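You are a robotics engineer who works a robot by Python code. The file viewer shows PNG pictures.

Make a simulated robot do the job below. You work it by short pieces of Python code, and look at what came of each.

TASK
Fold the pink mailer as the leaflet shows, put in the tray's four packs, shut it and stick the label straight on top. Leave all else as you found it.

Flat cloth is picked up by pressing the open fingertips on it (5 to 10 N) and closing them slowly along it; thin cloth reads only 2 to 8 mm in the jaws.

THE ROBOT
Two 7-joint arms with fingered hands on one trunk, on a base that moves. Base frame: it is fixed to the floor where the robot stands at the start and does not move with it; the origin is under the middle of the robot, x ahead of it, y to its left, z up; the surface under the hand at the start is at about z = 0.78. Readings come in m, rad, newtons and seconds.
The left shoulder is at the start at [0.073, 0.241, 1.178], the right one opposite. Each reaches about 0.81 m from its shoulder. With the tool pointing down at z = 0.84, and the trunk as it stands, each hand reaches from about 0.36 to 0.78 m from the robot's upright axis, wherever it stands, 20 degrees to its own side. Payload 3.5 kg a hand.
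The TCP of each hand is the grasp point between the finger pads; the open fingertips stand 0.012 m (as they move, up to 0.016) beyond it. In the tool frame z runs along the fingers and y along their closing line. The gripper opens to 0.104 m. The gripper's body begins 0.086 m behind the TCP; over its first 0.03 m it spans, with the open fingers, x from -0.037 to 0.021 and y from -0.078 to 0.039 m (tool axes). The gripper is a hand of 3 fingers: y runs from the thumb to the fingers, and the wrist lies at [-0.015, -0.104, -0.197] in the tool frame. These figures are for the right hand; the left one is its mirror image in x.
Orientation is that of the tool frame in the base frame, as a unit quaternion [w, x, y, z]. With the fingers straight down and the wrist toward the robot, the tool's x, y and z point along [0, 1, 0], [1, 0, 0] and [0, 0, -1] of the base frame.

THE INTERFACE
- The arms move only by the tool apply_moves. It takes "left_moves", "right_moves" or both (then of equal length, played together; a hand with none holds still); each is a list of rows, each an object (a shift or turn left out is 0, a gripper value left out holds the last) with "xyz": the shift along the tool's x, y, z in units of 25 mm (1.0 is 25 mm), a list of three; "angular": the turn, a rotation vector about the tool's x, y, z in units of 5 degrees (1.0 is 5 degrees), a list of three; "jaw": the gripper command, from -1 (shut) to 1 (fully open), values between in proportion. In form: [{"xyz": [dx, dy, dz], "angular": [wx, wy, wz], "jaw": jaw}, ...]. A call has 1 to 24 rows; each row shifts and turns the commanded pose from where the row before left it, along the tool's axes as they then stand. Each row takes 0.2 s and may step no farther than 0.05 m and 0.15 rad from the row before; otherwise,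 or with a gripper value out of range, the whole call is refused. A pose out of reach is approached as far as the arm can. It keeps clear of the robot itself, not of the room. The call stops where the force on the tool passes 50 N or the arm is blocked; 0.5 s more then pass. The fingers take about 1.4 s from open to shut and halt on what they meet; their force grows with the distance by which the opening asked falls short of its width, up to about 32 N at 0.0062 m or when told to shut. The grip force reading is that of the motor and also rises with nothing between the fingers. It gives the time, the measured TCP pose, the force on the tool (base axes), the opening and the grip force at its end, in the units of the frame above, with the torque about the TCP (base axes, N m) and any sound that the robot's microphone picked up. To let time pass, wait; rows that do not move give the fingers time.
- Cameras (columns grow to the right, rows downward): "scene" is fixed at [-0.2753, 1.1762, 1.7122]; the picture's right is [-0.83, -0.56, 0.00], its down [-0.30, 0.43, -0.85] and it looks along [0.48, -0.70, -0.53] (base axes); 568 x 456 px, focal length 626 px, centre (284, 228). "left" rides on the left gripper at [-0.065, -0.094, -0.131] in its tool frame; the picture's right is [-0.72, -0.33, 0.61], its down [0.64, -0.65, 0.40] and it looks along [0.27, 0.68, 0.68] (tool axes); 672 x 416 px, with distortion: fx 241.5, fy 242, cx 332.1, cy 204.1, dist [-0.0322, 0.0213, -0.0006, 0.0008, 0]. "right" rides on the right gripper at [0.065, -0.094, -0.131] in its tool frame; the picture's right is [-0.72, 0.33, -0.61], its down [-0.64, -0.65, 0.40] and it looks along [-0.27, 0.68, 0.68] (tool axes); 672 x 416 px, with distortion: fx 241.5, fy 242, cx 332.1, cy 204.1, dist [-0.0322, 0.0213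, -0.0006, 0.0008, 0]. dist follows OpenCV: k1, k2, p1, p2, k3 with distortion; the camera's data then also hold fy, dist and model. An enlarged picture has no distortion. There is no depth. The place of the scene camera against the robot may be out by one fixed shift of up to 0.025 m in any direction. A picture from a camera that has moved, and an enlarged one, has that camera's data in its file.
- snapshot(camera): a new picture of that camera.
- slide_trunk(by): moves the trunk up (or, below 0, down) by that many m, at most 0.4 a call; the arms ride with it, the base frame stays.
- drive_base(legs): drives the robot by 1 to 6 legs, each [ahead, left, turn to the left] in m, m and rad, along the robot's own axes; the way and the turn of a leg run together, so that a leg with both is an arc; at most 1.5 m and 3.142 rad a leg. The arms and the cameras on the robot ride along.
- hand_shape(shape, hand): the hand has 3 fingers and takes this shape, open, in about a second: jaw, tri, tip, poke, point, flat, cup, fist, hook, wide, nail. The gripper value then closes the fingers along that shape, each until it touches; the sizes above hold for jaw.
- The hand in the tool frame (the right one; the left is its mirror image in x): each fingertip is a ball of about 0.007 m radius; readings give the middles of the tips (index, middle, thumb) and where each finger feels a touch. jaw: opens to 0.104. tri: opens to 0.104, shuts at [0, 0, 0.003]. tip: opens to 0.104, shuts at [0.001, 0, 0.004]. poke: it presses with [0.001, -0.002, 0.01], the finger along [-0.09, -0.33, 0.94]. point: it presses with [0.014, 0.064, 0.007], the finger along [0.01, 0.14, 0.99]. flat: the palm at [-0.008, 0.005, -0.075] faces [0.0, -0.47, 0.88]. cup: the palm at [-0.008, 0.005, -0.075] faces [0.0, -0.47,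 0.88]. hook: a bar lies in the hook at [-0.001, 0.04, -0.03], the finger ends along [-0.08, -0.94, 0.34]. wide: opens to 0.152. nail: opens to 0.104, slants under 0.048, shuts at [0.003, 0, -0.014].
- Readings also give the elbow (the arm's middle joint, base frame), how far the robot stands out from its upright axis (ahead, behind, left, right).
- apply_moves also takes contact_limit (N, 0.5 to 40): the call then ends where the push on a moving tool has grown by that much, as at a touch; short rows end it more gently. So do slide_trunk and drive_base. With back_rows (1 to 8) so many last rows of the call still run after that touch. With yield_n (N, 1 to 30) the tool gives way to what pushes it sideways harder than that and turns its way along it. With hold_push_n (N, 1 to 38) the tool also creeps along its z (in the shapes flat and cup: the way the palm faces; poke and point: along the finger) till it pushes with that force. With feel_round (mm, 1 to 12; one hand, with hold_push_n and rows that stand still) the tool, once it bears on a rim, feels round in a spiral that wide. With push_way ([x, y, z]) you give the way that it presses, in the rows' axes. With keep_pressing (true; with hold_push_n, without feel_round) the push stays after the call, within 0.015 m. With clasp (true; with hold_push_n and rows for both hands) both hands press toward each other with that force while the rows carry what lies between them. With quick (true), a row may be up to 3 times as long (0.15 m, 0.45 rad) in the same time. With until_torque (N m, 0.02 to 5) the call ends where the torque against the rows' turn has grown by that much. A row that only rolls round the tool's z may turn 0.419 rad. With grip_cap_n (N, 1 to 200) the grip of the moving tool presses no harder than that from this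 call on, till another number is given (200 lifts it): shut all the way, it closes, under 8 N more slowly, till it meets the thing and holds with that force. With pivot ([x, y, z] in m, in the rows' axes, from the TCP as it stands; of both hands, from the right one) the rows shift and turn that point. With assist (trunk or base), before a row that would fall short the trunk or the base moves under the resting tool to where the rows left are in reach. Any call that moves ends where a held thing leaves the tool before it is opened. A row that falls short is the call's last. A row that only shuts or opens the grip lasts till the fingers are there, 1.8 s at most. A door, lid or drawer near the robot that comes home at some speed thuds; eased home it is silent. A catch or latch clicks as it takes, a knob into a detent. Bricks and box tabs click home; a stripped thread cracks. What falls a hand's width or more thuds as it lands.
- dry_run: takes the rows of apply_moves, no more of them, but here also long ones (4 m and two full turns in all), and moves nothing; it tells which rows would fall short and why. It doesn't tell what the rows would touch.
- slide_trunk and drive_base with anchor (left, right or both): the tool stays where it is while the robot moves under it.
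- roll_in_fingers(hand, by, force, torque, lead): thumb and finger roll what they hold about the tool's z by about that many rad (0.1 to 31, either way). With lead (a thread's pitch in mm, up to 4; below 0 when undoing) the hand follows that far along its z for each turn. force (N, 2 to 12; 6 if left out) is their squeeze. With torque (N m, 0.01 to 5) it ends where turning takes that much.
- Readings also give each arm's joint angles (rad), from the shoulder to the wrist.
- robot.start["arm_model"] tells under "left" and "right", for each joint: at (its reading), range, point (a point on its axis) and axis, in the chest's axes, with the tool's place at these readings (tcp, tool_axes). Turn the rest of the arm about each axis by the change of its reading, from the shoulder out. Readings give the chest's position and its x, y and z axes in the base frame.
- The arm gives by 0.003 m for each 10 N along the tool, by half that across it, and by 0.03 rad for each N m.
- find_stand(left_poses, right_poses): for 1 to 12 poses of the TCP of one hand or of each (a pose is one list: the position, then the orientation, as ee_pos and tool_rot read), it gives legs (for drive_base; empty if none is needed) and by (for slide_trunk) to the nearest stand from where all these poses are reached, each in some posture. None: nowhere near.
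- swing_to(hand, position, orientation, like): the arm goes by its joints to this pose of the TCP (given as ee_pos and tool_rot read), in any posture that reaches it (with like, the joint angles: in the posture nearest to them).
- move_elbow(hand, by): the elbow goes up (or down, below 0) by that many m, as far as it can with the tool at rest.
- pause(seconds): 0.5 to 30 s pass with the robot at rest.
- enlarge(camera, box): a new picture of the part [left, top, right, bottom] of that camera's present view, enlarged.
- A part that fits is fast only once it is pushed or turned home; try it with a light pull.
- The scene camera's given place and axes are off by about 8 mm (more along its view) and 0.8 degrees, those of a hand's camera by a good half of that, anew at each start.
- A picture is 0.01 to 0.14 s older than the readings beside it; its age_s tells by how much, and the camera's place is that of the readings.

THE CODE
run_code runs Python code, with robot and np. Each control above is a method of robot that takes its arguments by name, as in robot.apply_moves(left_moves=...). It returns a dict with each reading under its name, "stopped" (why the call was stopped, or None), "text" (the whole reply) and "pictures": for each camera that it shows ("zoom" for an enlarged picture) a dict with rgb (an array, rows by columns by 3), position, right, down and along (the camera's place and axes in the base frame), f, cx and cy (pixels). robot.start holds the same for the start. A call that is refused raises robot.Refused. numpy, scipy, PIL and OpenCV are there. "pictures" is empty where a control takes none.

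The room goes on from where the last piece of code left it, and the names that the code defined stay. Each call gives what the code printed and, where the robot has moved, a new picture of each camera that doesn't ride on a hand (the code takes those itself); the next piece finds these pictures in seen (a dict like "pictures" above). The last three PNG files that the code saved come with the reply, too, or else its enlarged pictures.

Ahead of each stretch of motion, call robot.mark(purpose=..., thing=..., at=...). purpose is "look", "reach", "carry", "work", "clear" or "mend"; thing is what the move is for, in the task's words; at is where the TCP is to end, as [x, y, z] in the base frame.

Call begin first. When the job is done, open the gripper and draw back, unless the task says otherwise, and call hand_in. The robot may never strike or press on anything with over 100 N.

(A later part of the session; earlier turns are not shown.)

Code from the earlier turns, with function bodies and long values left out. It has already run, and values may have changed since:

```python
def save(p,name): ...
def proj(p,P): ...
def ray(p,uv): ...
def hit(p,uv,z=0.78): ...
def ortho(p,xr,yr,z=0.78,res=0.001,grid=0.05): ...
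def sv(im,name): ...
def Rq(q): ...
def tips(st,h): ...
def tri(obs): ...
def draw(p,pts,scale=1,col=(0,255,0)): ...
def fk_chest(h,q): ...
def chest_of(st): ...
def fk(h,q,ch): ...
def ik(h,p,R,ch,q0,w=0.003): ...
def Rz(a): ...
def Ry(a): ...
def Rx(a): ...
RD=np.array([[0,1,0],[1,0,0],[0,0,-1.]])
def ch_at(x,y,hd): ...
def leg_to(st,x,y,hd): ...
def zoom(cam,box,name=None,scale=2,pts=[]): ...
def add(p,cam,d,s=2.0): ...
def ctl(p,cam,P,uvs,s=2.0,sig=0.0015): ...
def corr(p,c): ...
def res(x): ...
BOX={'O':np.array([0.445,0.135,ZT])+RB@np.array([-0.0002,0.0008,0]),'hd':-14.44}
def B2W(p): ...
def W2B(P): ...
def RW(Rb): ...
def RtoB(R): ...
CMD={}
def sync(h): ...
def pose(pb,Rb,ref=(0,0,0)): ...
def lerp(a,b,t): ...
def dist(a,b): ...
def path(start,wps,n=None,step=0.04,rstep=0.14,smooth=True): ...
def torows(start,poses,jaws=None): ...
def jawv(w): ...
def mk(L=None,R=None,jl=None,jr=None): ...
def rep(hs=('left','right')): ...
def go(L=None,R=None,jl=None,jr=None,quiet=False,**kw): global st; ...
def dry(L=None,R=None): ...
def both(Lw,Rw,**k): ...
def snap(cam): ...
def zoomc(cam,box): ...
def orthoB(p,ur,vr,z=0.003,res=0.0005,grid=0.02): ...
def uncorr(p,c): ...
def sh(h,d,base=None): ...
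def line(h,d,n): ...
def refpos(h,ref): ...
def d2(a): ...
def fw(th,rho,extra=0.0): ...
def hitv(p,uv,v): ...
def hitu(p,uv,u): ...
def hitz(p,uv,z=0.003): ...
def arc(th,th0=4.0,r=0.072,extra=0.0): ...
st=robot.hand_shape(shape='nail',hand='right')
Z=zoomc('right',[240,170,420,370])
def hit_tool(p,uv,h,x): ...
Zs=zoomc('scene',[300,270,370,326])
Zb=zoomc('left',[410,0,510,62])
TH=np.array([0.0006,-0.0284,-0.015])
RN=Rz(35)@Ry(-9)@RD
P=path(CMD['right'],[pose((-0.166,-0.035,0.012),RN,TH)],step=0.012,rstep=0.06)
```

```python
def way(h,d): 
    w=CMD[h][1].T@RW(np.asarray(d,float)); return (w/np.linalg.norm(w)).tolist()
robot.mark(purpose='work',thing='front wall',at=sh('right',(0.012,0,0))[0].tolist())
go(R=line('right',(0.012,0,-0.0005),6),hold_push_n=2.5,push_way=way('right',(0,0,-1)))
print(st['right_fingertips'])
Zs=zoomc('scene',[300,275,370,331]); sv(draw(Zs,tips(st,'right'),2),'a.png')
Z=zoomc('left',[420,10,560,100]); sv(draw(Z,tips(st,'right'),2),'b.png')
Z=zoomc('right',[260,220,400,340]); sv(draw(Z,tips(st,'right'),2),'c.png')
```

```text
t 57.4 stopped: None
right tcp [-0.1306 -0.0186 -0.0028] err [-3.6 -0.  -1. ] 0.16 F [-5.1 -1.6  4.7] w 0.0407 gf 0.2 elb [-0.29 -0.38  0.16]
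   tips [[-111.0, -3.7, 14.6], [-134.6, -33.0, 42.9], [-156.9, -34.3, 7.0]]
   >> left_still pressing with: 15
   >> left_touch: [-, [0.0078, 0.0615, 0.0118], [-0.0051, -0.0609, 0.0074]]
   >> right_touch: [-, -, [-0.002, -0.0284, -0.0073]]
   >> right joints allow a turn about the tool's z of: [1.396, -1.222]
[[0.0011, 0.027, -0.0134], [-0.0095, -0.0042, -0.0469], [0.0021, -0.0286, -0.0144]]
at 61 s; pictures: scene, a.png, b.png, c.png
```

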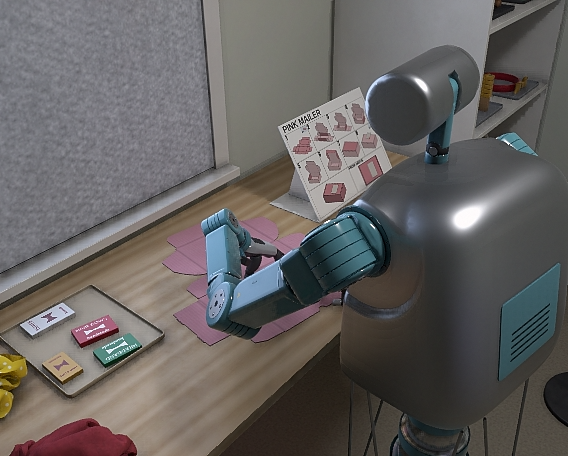

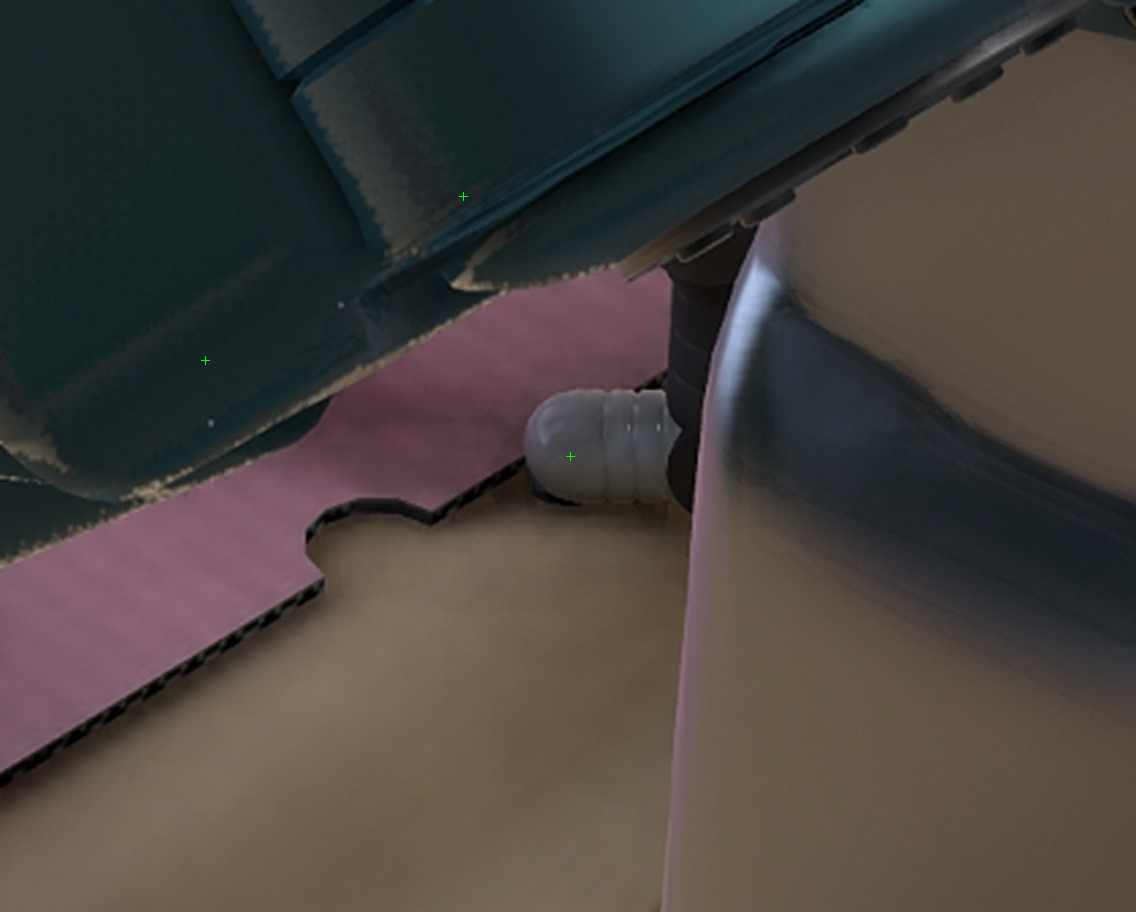

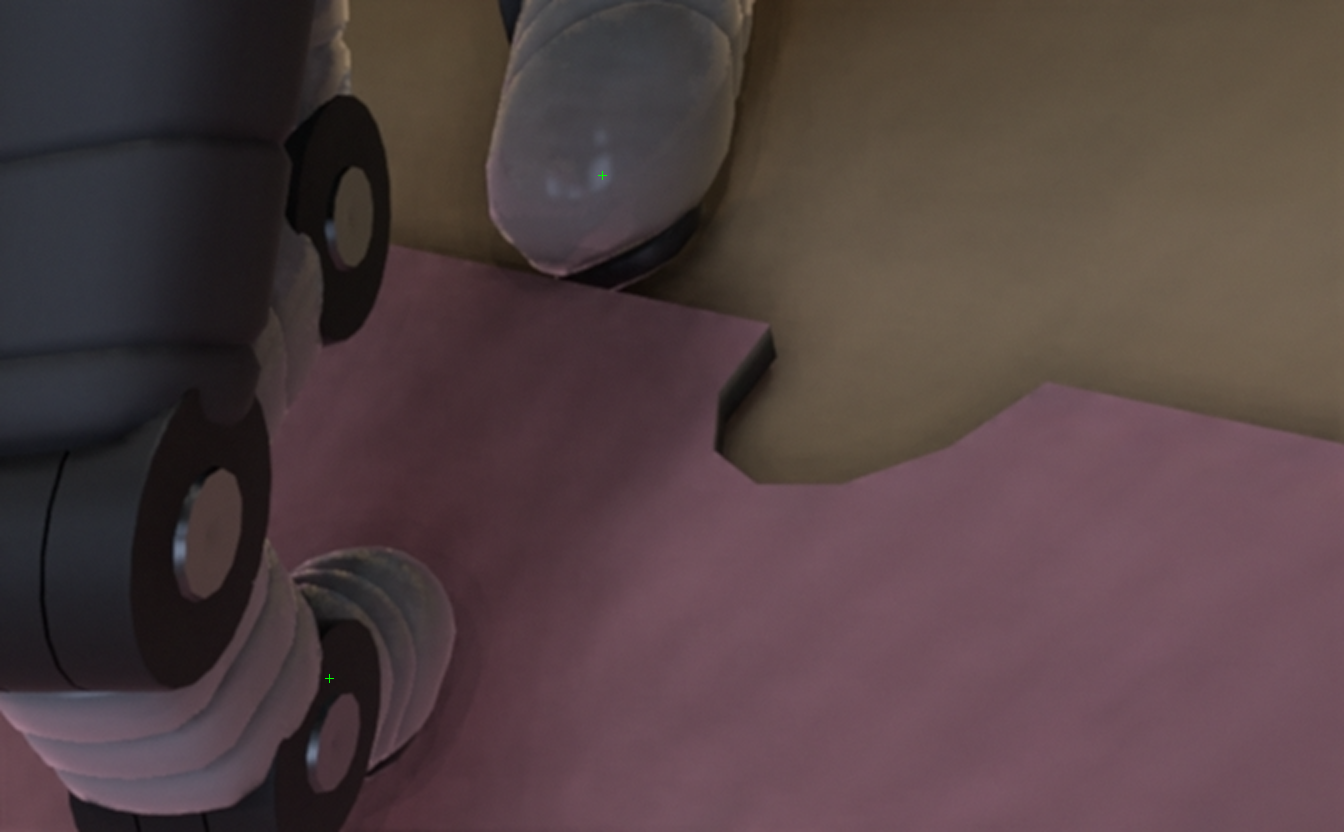

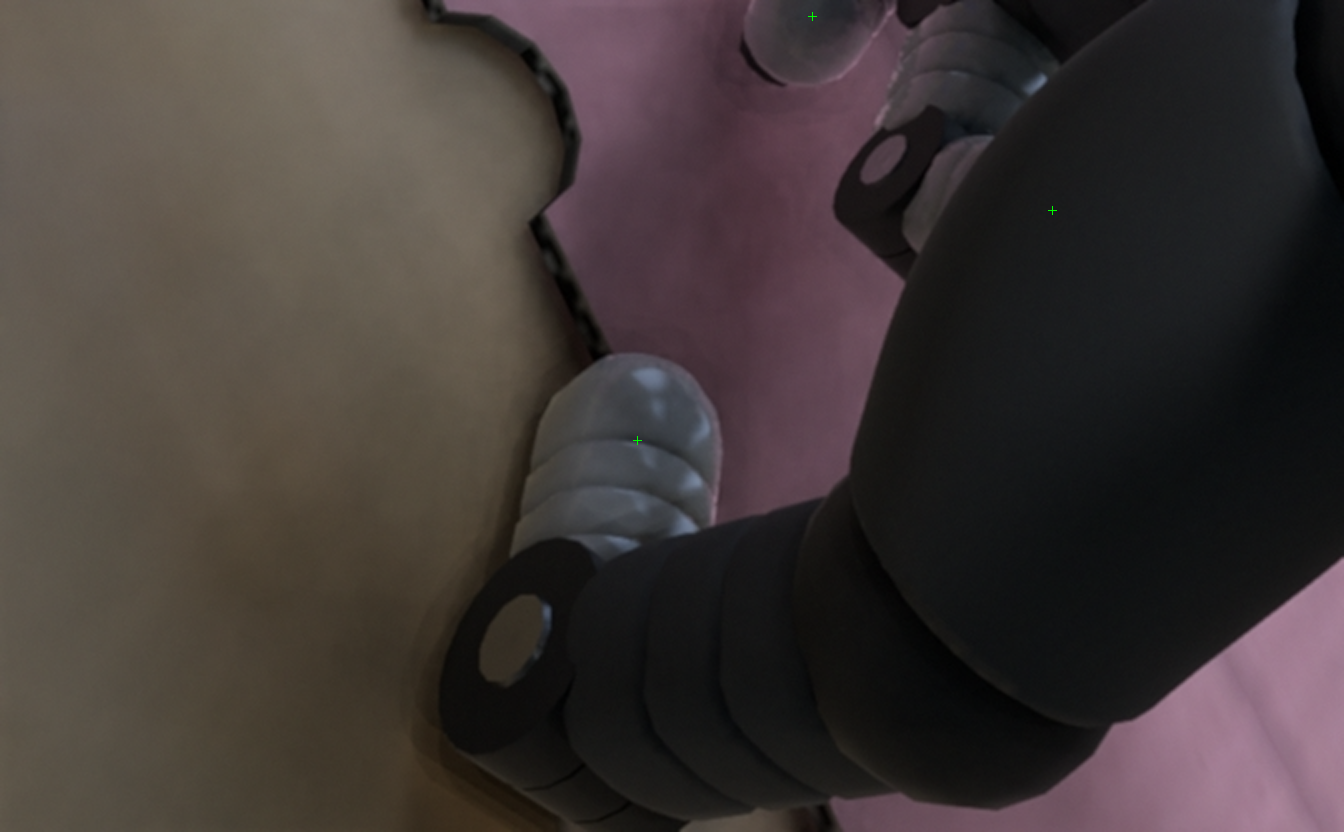

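```python
go(R=line('right',(0.004,0,0.0008),4))
print(st['right_fingertips'])
Zs=zoomc('scene',[300,275,370,331]); sv(draw(Zs,tips(st,'right'),2),'a.png')
Z=zoomc('left',[420,10,560,100]); sv(draw(Z,tips(st,'right'),2),'b.png')
```

```text
t 63.8 stopped: None
right tcp [-0.1289 -0.0189 -0.0022] err [-2.3 -0.3 -0.2] 0.26 F [-8.6 -4.1  5.2] w 0.0408 gf 0.0 elb [-0.28 -0.38  0.16]
   tips [[-109.3, -3.9, 15.1], [-132.7, -33.1, 43.5], [-156.4, -33.7, 8.7]]
   >> left_still pressing with: 15
   >> left_touch: [-, [0.0083, 0.0618, 0.0117], [-0.005, -0.0617, 0.0084]]
   >> right_touch: [-, -, [0.0002, -0.0269, -0.0078]]
   >> right joints allow a turn about the tool's z of: [1.396, -4.887]
[[0.0011, 0.027, -0.0134], [-0.0095, -0.0042, -0.0469], [0.0035, -0.029, -0.0155]]
at 66 s; pictures: scene, a.png, b.png
```

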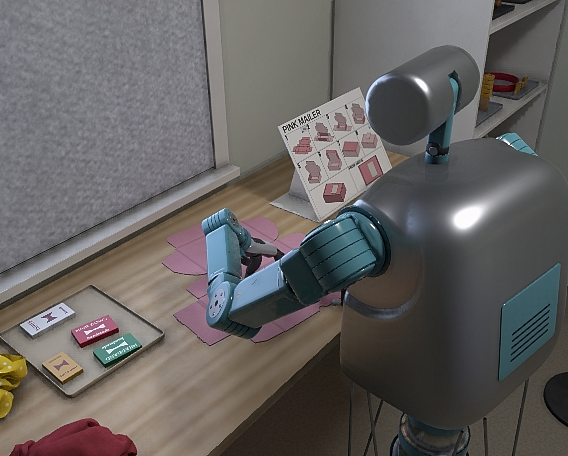

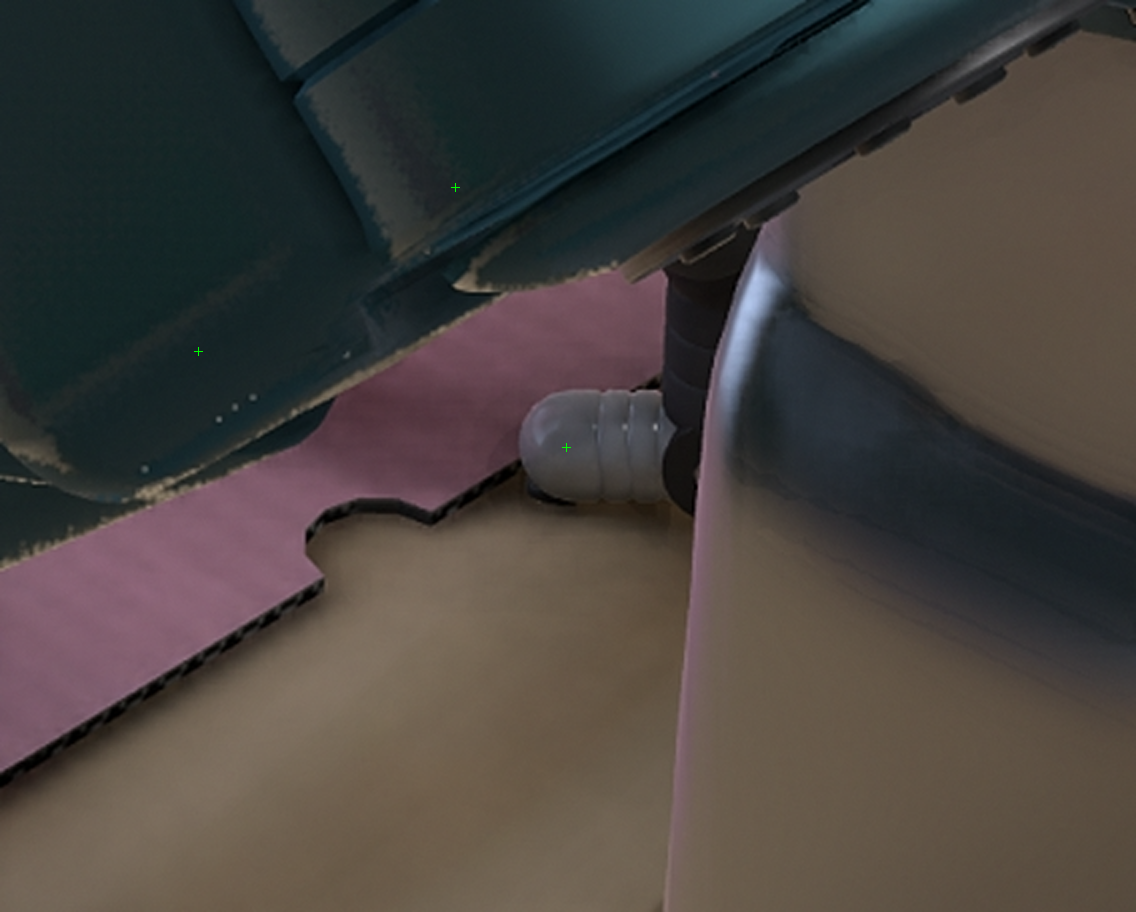

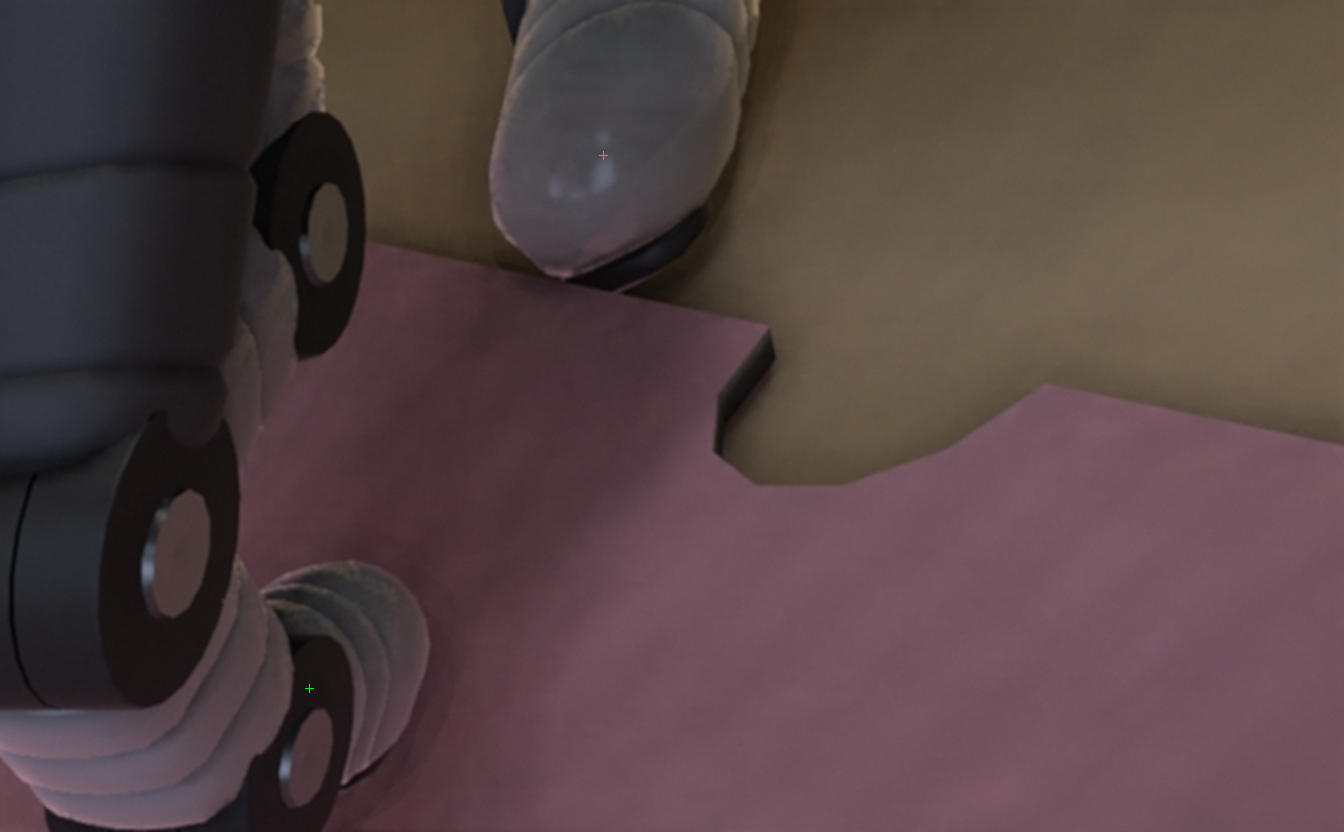

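```python
go(R=[sh('right',d) for d in ((0,0,0.001),(0,0,0.002),(0,0,0.003),(0,0,0.004),(0,0,0.004),(0,0,0.004))])
print(st['right_fingertips'])
Zs=zoomc('scene',[300,275,370,331]); sv(draw(Zs,tips(st,'right'),2),'a.png')
Z=zoomc('left',[420,10,560,100]); sv(draw(Z,tips(st,'right'),2),'b.png')
```

```text
t 69.5 stopped: None
right tcp [-0.1269 -0.0181 -0.0005] err [-0.3  0.5 -2.5] 0.0 F [-4.1 -0.5 -2. ] w 0.0419 gf 0.1 elb [-0.29 -0.38  0.17]
   tips [[-107.4, -3.2, 16.9], [-130.9, -32.4, 45.2], [-153.0, -32.8, 9.6]]
   >> left_mean force: [2.72, -2.53, 13.62]
   >> left_still pressing with: 15
   >> left_touch: [-, [0.007, 0.0619, 0.0113], [-0.0051, -0.0641, 0.0076]]
   >> right_mean force: [-3.72, 1.47, -0.93]
   >> right_touch: [-, -, [0.0003, -0.0221, -0.0075]]
   >> right joints allow a turn about the tool's z of: [1.396, -4.887]
[[0.0011, 0.027, -0.0134], [-0.0095, -0.0042, -0.0469], [0.0028, -0.0279, -0.0146]]
at 72 s; pictures: scene, a.png, b.png
```

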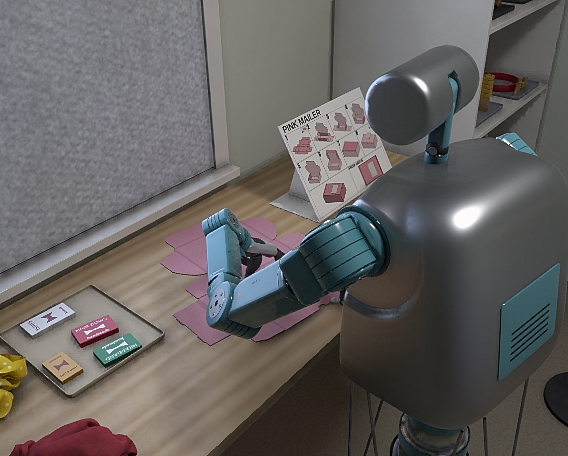

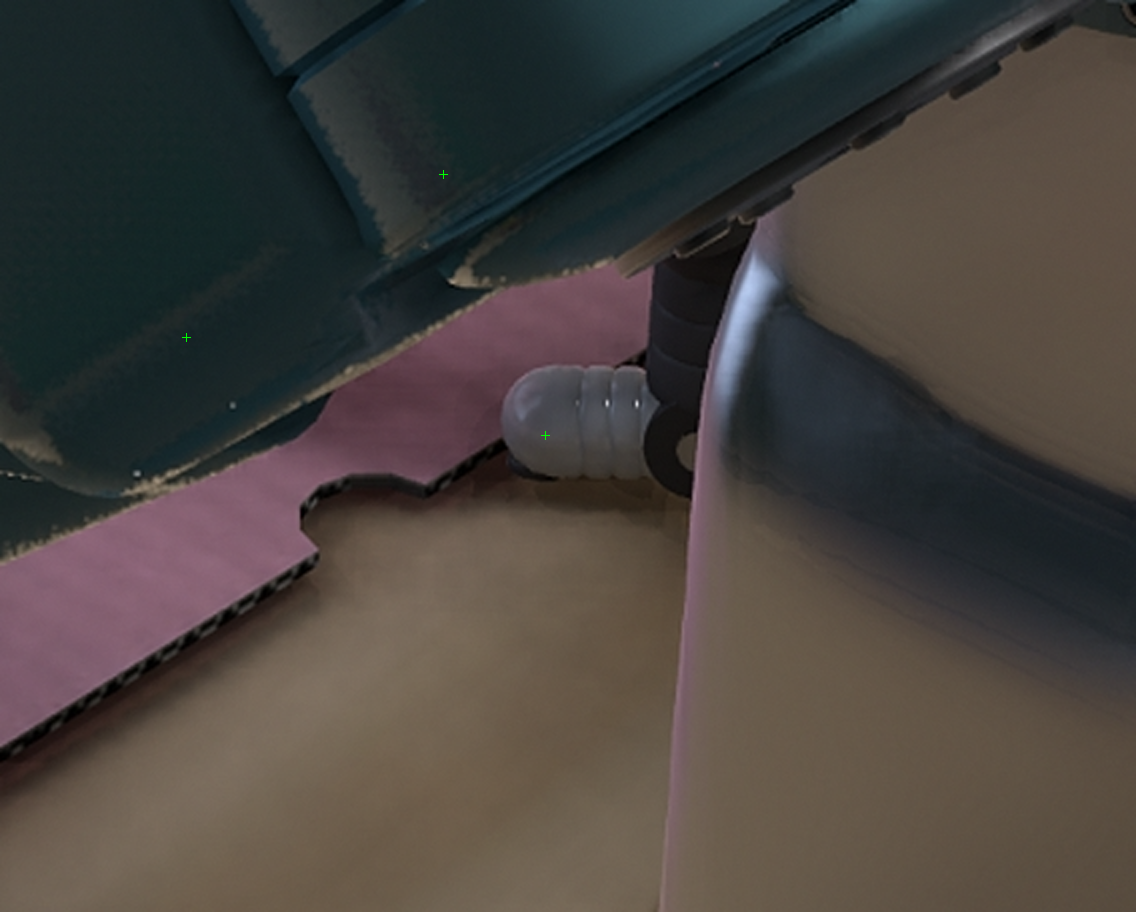

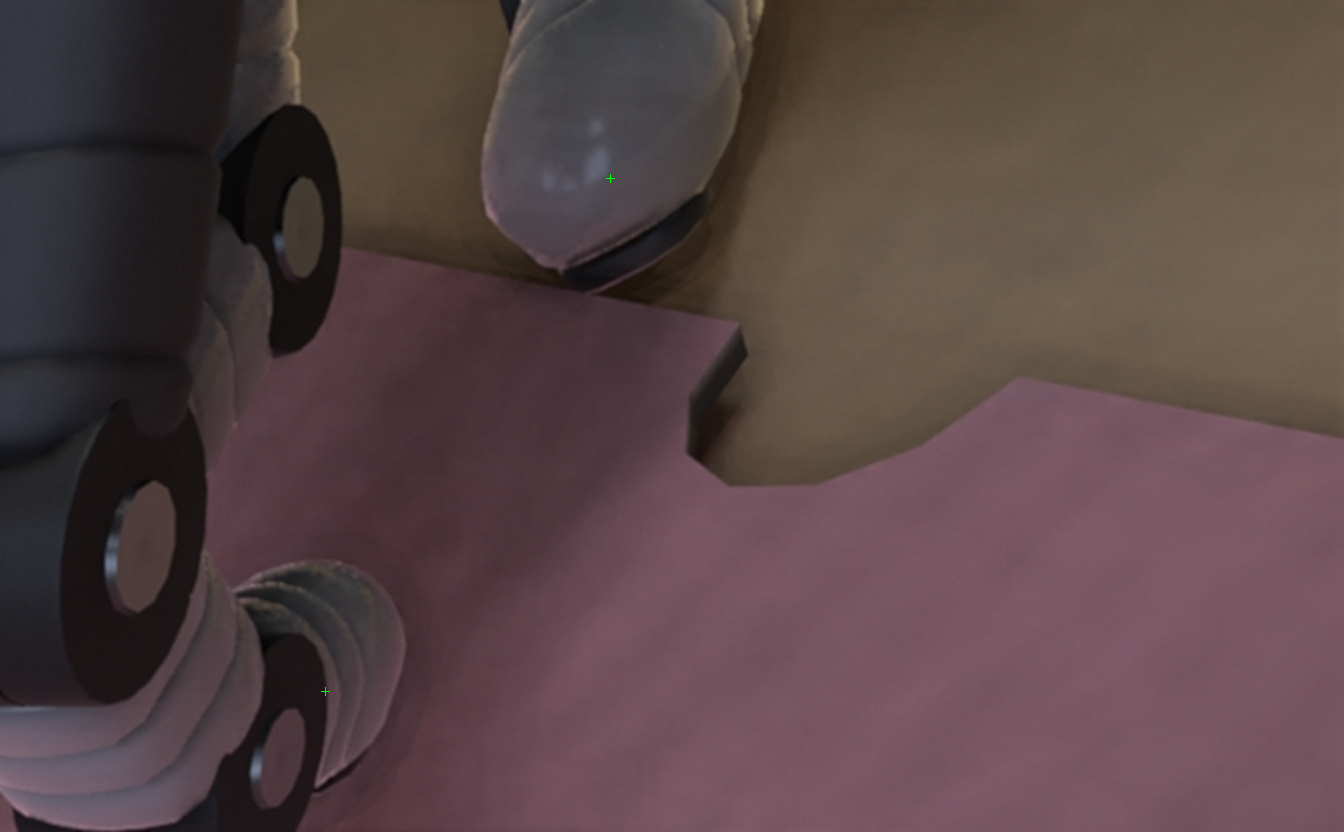

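```python
b0=CMD['right']
P=[arc(t,th0=2.5,extra=e) for t,e in((3.5,.0008),(6,.001),(9,.001),(12,.001),(15,.001))]
go(R=P,hold_push_n=5,push_way=way('right',-d2(8)))
print(st['right_fingertips'])
Zs=zoomc('scene',[300,270,370,326]); sv(draw(Zs,tips(st,'right'),2),'a.png')
Z=zoomc('left',[420,0,560,90]); sv(draw(Z,tips(st,'right'),2),'b.png')
```

```text
t 75.5 stopped: None
right tcp [-0.119  -0.018   0.0164] err [ 4.3  0.6 -0.8] 0.36 F [ 0.4 -0.6 -1.2] w 0.0405 gf 0.1 elb [-0.28 -0.38  0.17]
   tips [[-99.5, -3.1, 34.0], [-123.3, -32.3, 62.1], [-144.5, -33.1, 25.5]]
   >> left_still pressing with: 15
   >> left_touch: [-, [0.0086, 0.0619, 0.0111], [-0.0049, -0.0634, 0.0081]]
   >> right joints allow a turn about the tool's z of: [1.396, -4.712]
[[0.0011, 0.027, -0.0134], [-0.0095, -0.0042, -0.0469], [0.0021, -0.0277, -0.0137]]
at 78 s; pictures: scene, a.png, b.png
```

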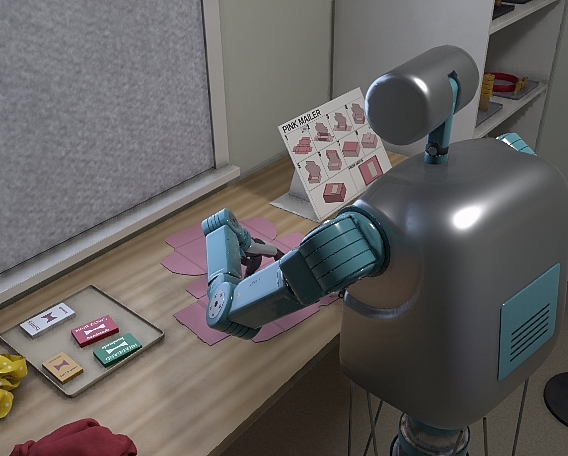

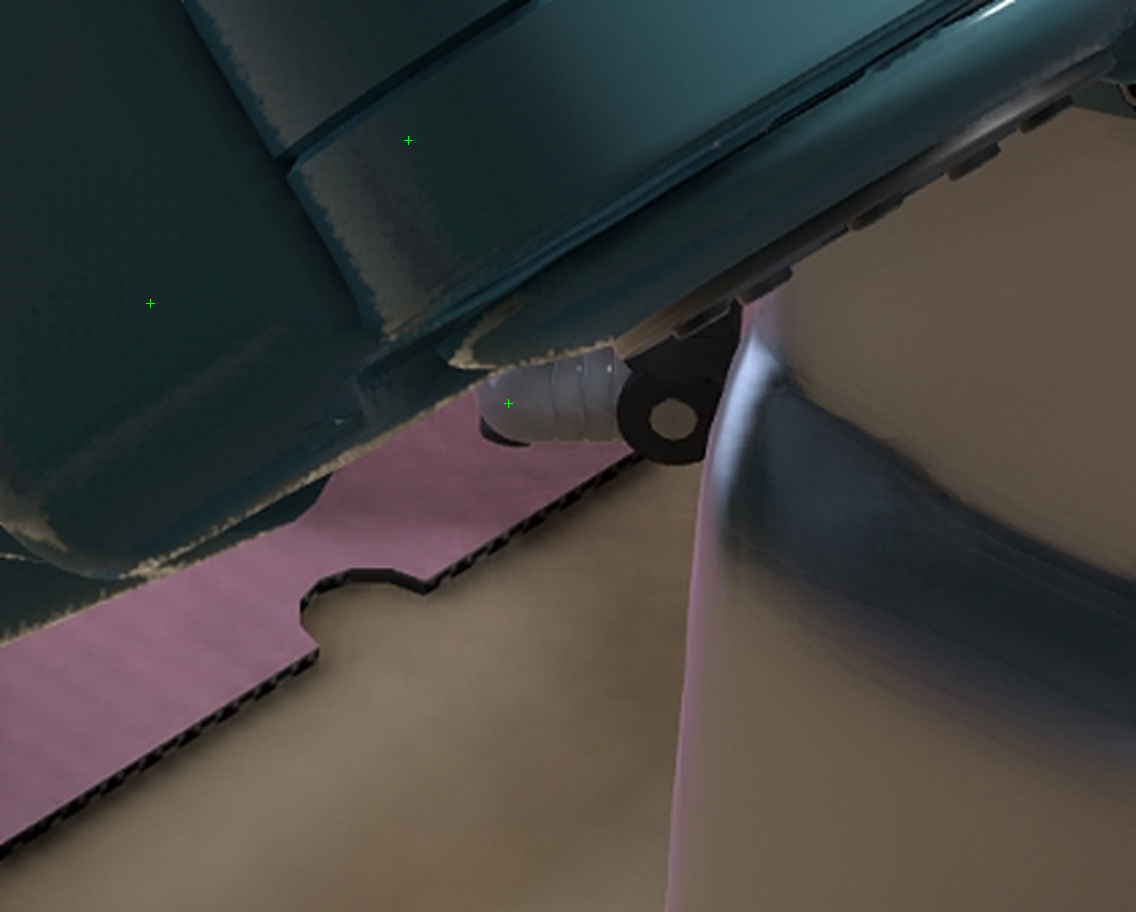

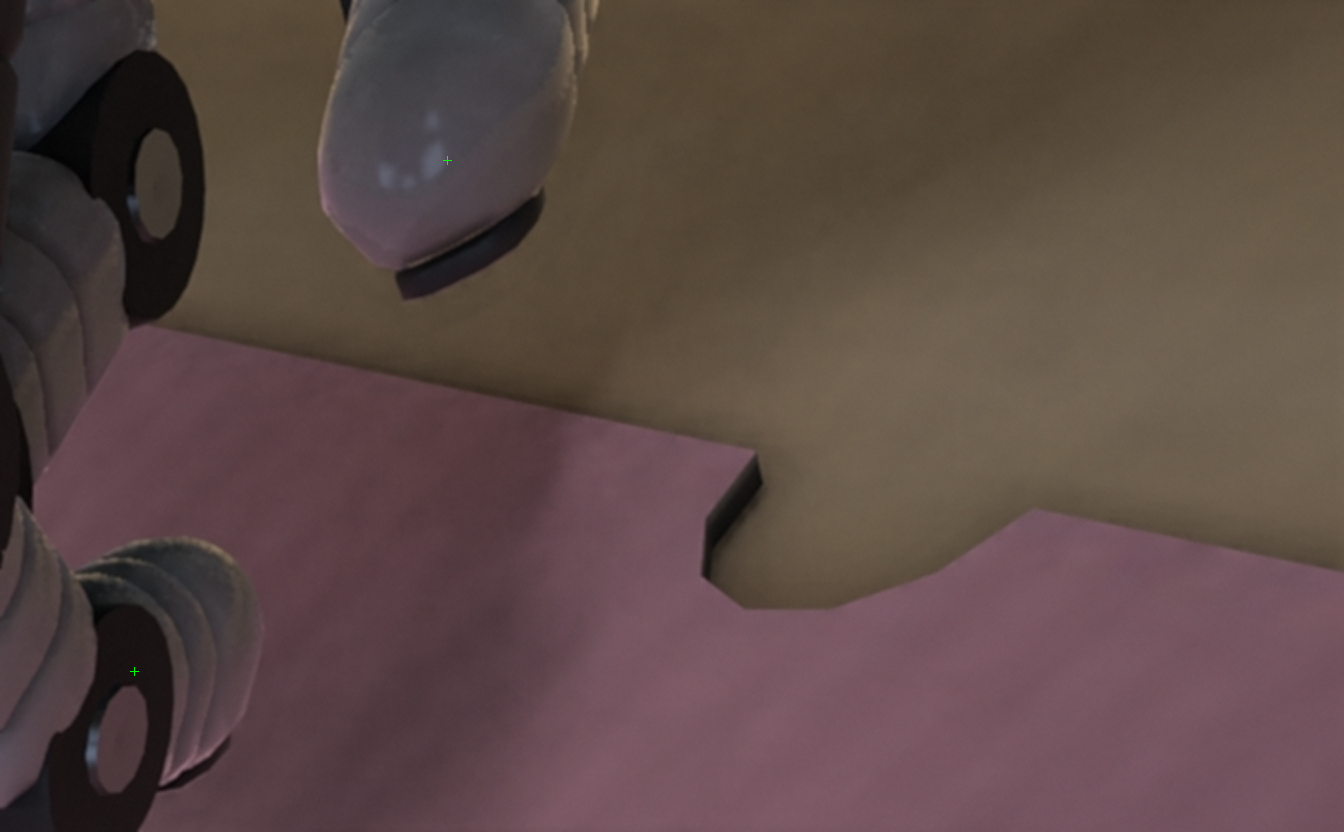

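```python
n1=hitz(Z,(754/2,451/2)); n2=hitz(Z,(1033/2,509/2)); print(n1,n2, hitv(Z,(762/2,481/2),n1[1]))
Za=zoomc('left',[330,0,672,350]); sv(orthoB(Za,(-0.17,-0.01),(-0.15,0.15),res=0.00025,grid=0.01),'b.png')
Zb=zoomc('right',[230,120,480,416]); sv(orthoB(Zb,(-0.17,-0.01),(-0.15,0.15),res=0.00025,grid=0.01),'c.png')
```

```text
[-0.1466 -0.0127  0.003 ] [-0.147   0.0094  0.003 ] [-0.1467 -0.0127  0.0003]
at 81 s; pictures: b.png, c.png
```

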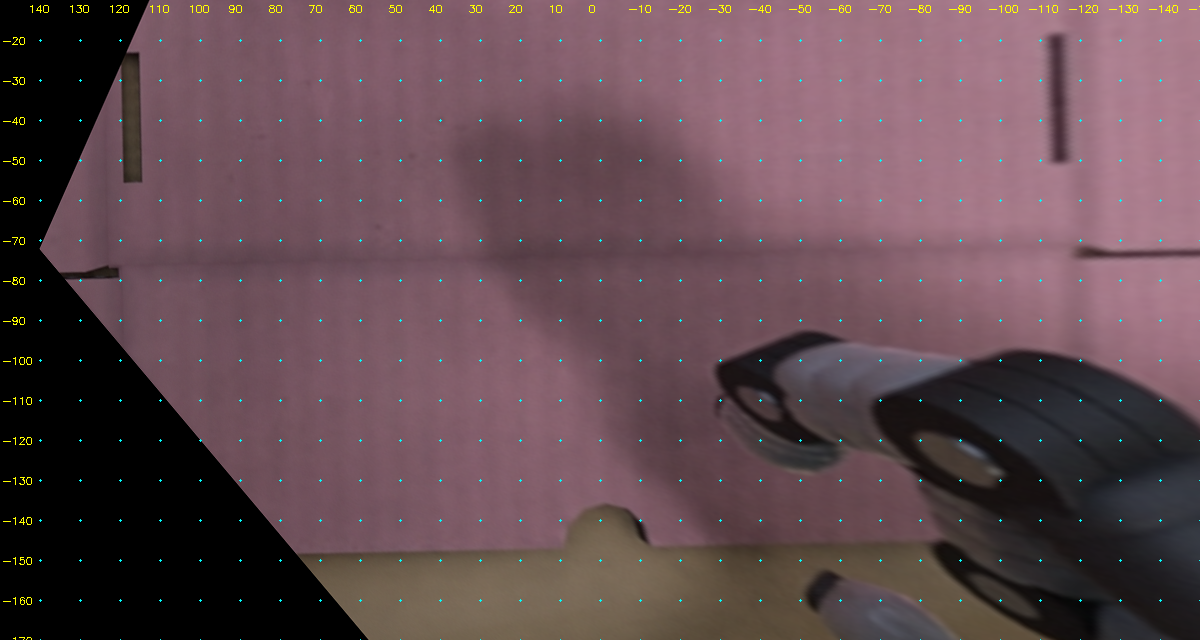

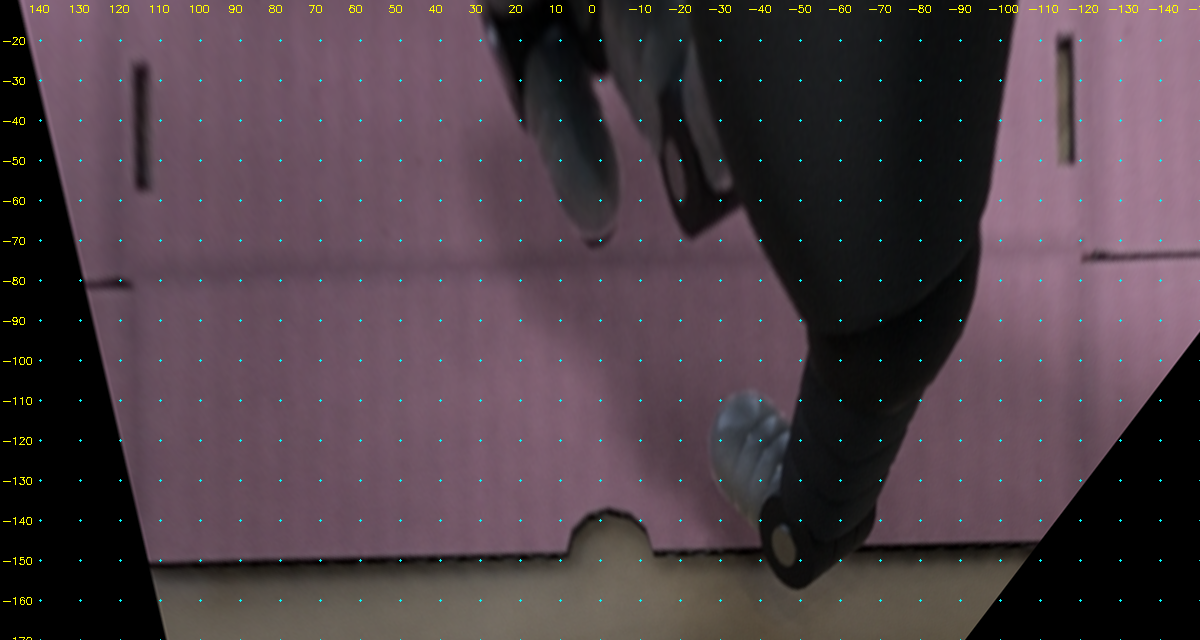

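```python
def moveBox(du,dv,dh):
    BOX['O']=B2W((du,dv,0)); BOX['hd']+=dh
moveBox(0.0047,0.0013,1.32)
IR=np.array([0.014,0.064,0.0]); IL=np.array([-0.014,0.064,0.0])
RHold=Ry(8)@Rz(-105)@Ry(-8)@RD
RW0=Ry(8)@Rz(135)@RD
sync('left')
Lw=[sh('left',(0,0,0.02)),pose((-0.015,-0.028,0.035),RHold,IL)]
Rw=[sh('right',(0,0,0.015)),pose((-0.165,-0.03,0.04),RW0,IR)]
Lp,Rp=both(Lw,Rw); print(len(Lp))
dry(Lp,Rp)
dry(None,[Rp[-1],pose((-0.158,-0.03,0.007),RW0,IR),pose((-0.14,-0.03,0.04),Ry(-45)@Rz(135)@RD,IR),pose((-0.055,-0.03,0.06),Ry(-45)@Rz(135)@RD,IR)])
for h,P in(('left',Lp),('right',Rp)):
    print(h,'wrist',W2B(P[-1][0]+P[-1][1]@np.array([0,-0.104,-0.197])),'cam',W2B(P[-1][0]+P[-1][1]@np.array([0.065*(1 if h=='right' else -1),-0.094,-0.131])))
# clearance of index tips on the way
for a,b in zip(Lp,Rp): print(np.round(W2B(a[0]+a[1]@IL),3),np.round(W2B(b[0]+b[1]@IR),3))
```

```text
14
every row is in reach
left fingertips at the last pose, as now bent (base frame): [[0.438, 0.115, 0.801], [0.452, 0.106, 0.798], [0.494, 0.214, 0.783]]
right fingertips at the last pose, as now bent (base frame): [[0.315, 0.117, 0.829], [0.344, 0.095, 0.857], [0.344, 0.07, 0.824]]
every row is in reach
right fingertips at the last pose, as now bent (base frame): [[0.401, 0.097, 0.874], [0.395, 0.083, 0.918], [0.418, 0.053, 0.902]]
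left wrist [0.072  0.1556 0.1962] cam [-0.004   0.1539  0.1423]
right wrist [-0.0101 -0.1389  0.2172] cam [-0.0718 -0.1778  0.1592]
[ 0.003 -0.03   0.021] [-0.082  0.031  0.041]
[ 0.003 -0.03   0.029] [-0.088  0.033  0.041]
[ 0.002 -0.03   0.033] [-0.094  0.033  0.04 ]
[ 0.    -0.03   0.033] [-0.101  0.033  0.04 ]
[-0.001 -0.03   0.033] [-0.108  0.031  0.04 ]
[-0.003 -0.03   0.034] [-0.116  0.028  0.039]
[-0.005 -0.03   0.034] [-0.123  0.025  0.039]
[-0.006 -0.03   0.034] [-0.131  0.02   0.039]
[-0.008 -0.029  0.034] [-0.138  0.014  0.039]
[-0.009 -0.029  0.034] [-0.144  0.007  0.039]
[-0.011 -0.029  0.034] [-0.151 -0.001  0.039]
[-0.012 -0.029  0.035] [-0.156 -0.01   0.039]
[-0.014 -0.028  0.035] [-0.161 -0.02   0.04 ]
[-0.015 -0.028  0.035] [-0.165 -0.03   0.04 ]
at 84 s; pictures: scene
```

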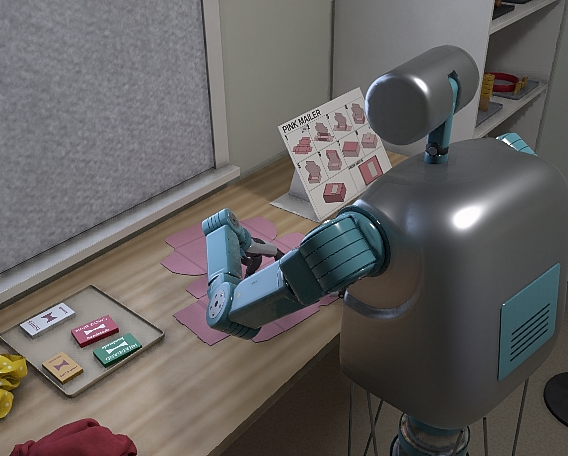

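```python
robot.mark(purpose='mend',thing='pink mailer, base and front wall edge',at=Rw[-1][0].tolist())
go(L=line('left',(0,0,0.02),2),R=line('right',(0,0,0.017),2),quiet=True)
st=robot.hand_shape(shape='point',hand='left'); st=robot.hand_shape(shape='point',hand='right')
print(st['left_fingertips'],st['right_fingertips'])
IL=np.array(st['left_fingertips'][0]); IR=np.array(st['right_fingertips'][0])
Lp,Rp=both([pose((-0.015,-0.028,0.016),RHold,IL)],[pose((-0.166,-0.03,0.028),RW0,IR)])
go(Lp,Rp)
save(snap('left'),'l.png');save(snap('right'),'r.png')
```

```text
[[-0.0128, 0.0623, 0.0002], [0.0107, -0.0075, -0.0564], [-0.0171, 0.0309, -0.0264]] [[0.0131, 0.0598, 0.0018], [-0.0101, -0.0084, -0.0515], [0.019, 0.034, -0.0261]]
t 92.0 stopped: None
left tcp [ 0.0101  0.0321 -0.0031] err [-1.8  3.8 -6.8] 0.91 F [-0.3  0.   1.1] w 0.0957 gf 0.0 elb [-0.17  0.25  0.22]
   tips [[-17.8, -24.4, 9.7], [32.5, 43.6, 49.0], [-8.6, 10.3, 30.4]]
right tcp [-0.1137 -0.064   0.0227] err [ 1.  -1.   0.1] 0.55 F [-0.8 -0.4 -0.5] w 0.0 gf 0.0 elb [-0.17 -0.34  0.28]
   tips [[-165.0, -32.2, 26.9], [-93.8, -61.8, 78.0], [-145.3, -55.6, 54.9]]
   >> left_touch: [[-0.0124, 0.0621, 0.0061], -, -]
   >> left joints allow a turn about the tool's z of: [0.175, -3.316]
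   >> right joints allow a turn about the tool's z of: [3.84, -1.92]
at 92 s; pictures: scene, l.png, r.png
```

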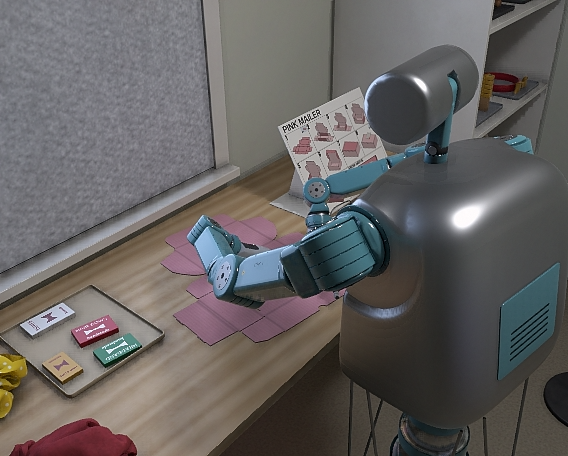

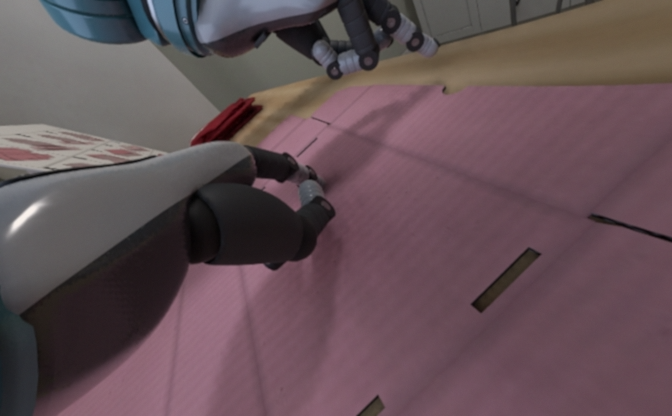

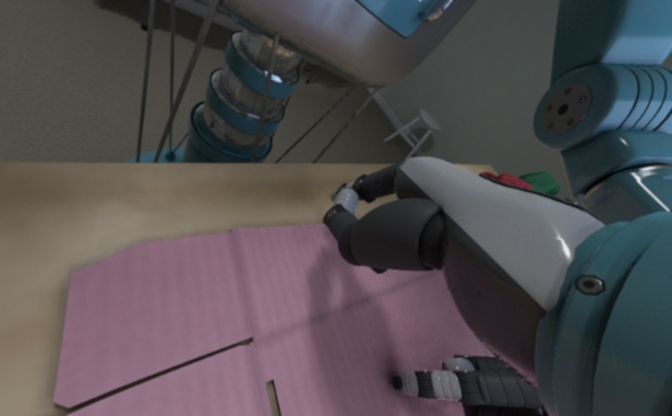

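```python
print(st['left_fingertips'],st['right_fingertips'])
IR=np.array(st['right_fingertips'][0]); sync('left')
robot.mark(purpose='work',thing='pink mailer, hold the base down',at=CMD['left'][0].tolist())
go(L=[CMD['left']]*5,hold_push_n=14,keep_pressing=True,push_way=way('left',(0,0,-1)))
print(st['left_fingertips'])
robot.mark(purpose='reach',thing='front wall edge',at=pose((-0.158,-0.03,0.007),RW0,IR)[0].tolist())
go(R=path(CMD['right'],[pose((-0.163,-0.03,0.011),RW0,IR)],step=0.01),quiet=True)
go(R=line('right',(0,0,-0.007),5),contact_limit=1.0)
Z=zoomc('left',[370,0,490,110]); sv(draw(Z,tips(st,'right'),2),'a.png')
```

```text
[[-0.0139, 0.0628, -0.0002], [0.0107, -0.0075, -0.0564], [-0.0171, 0.0309, -0.0264]] [[0.0134, 0.059, 0.0033], [-0.0098, -0.0067, -0.0576], [0.0192, 0.0315, -0.0273]]
t 93.6 stopped: None
left tcp [ 0.0113  0.0305 -0.0095] err [ 1.2 -1.7 -6.4] 1.18 F [-0.5  1.8 10. ] w 0.0 gf 0.0 elb [-0.17  0.24  0.22]
   tips [[-18.1, -29.1, 7.6], [34.0, 43.0, 42.3], [-7.2, 9.3, 24.5]]
   >> left_mean force: [1.55, 2.17, 8.13]
   >> left_still pressing with: 14
   >> left_touch: [[-0.0142, 0.0668, 0.0026], -, -]
   >> right_mean force: [-0.04, 0.01, -0.09]
   >> left joints allow a turn about the tool's z of: [0.175, -2.967]
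[[-0.0149, 0.0669, -0.0024], [0.0107, -0.0075, -0.0564], [-0.0171, 0.0309, -0.0264]]
t 96.4 stopped: stopped in row 5 (right hand): the force on the tool changed by as much as was asked; the commanded pose now lies on the row's line, as far along as the tool got
right tcp [-0.1129 -0.0629 -0.0001] err [-1.1 -0.7 -0.2] 0.37 F [ 1.   0.5 -0.5] w 0.0961 gf 0.0 elb [-0.17 -0.33  0.27]
   tips [[-166.8, -28.9, 8.5], [-93.1, -60.5, 55.2], [-144.5, -54.3, 32.0]]
   >> left_still pressing with: 14
   >> left_touch: [[-0.0124, 0.0629, 0.0042], -, -]
   >> right joints allow a turn about the tool's z of: [3.84, -1.92]
   >> stopped in row 5 (right hand): the force on the tool changed by as much as was asked; the commanded pose now lies on the row's line, as far along as the tool got
at 96 s; pictures: scene, a.png
```

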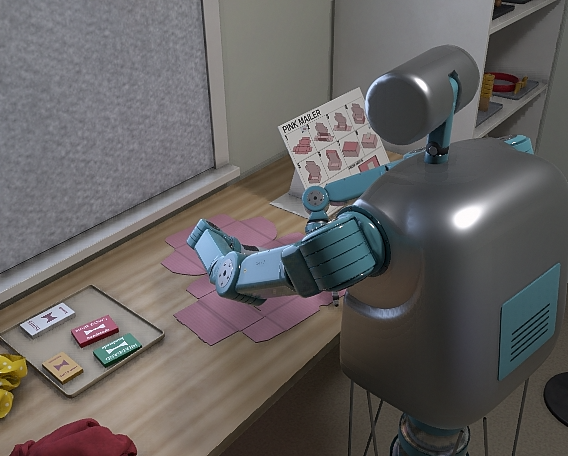

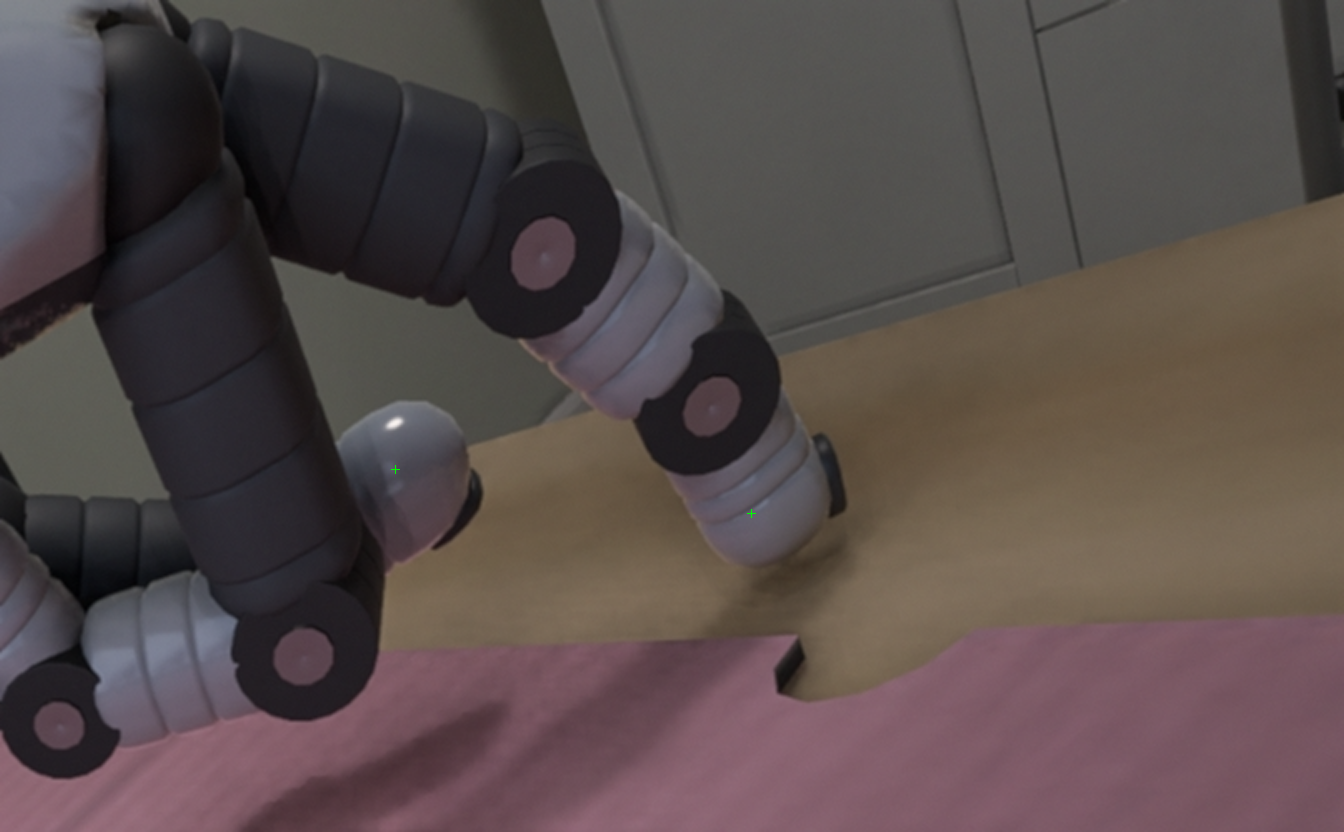

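```python
print(st['right_fingertips'],st['left_fingertips'])
R_=Rq(st['right_tool_rot']);p_=np.array(st['right_ee_pos'])
for nm,uv,x in(('midPIP',(303,656),-0.024),('midDIP',(59,725),-0.021),('idxPIP',(543,253),0.002),('idxDIP',(711,405),0.004),('tip',(762,510),0.0135)):
    t=hit_tool(Z,(uv[0]/2,uv[1]/2),'right',x); print(nm,t,W2B(p_+R_@t))
print(hitz(Z,(797/2,636/2)),hitz(Z,(972/2,631/2)))
```

```text
[[0.0142, 0.0627, -0.0009], [-0.0098, -0.0067, -0.0576], [0.0192, 0.0315, -0.0273]] [[-0.0145, 0.0628, -0.0001], [0.0107, -0.0075, -0.0564], [-0.0171, 0.0309, -0.0264]]
midPIP [-0.024   0.025  -0.0331] [-0.109  -0.0282  0.0327]
midDIP [-0.021  -0.0027 -0.0409] [-0.0905 -0.0498  0.038 ]
idxPIP [ 0.002   0.0576 -0.0433] [-0.1486 -0.0237  0.0487]
idxDIP [ 0.004   0.0648 -0.0192] [-0.1585 -0.0201  0.0258]
tip [ 0.0135  0.0639 -0.0008] [-0.1671 -0.0276  0.0085]
[-0.1519 -0.0108  0.003 ] [-0.1517  0.011   0.003 ]
at 96 s; pictures: none, as the robot has not moved
```

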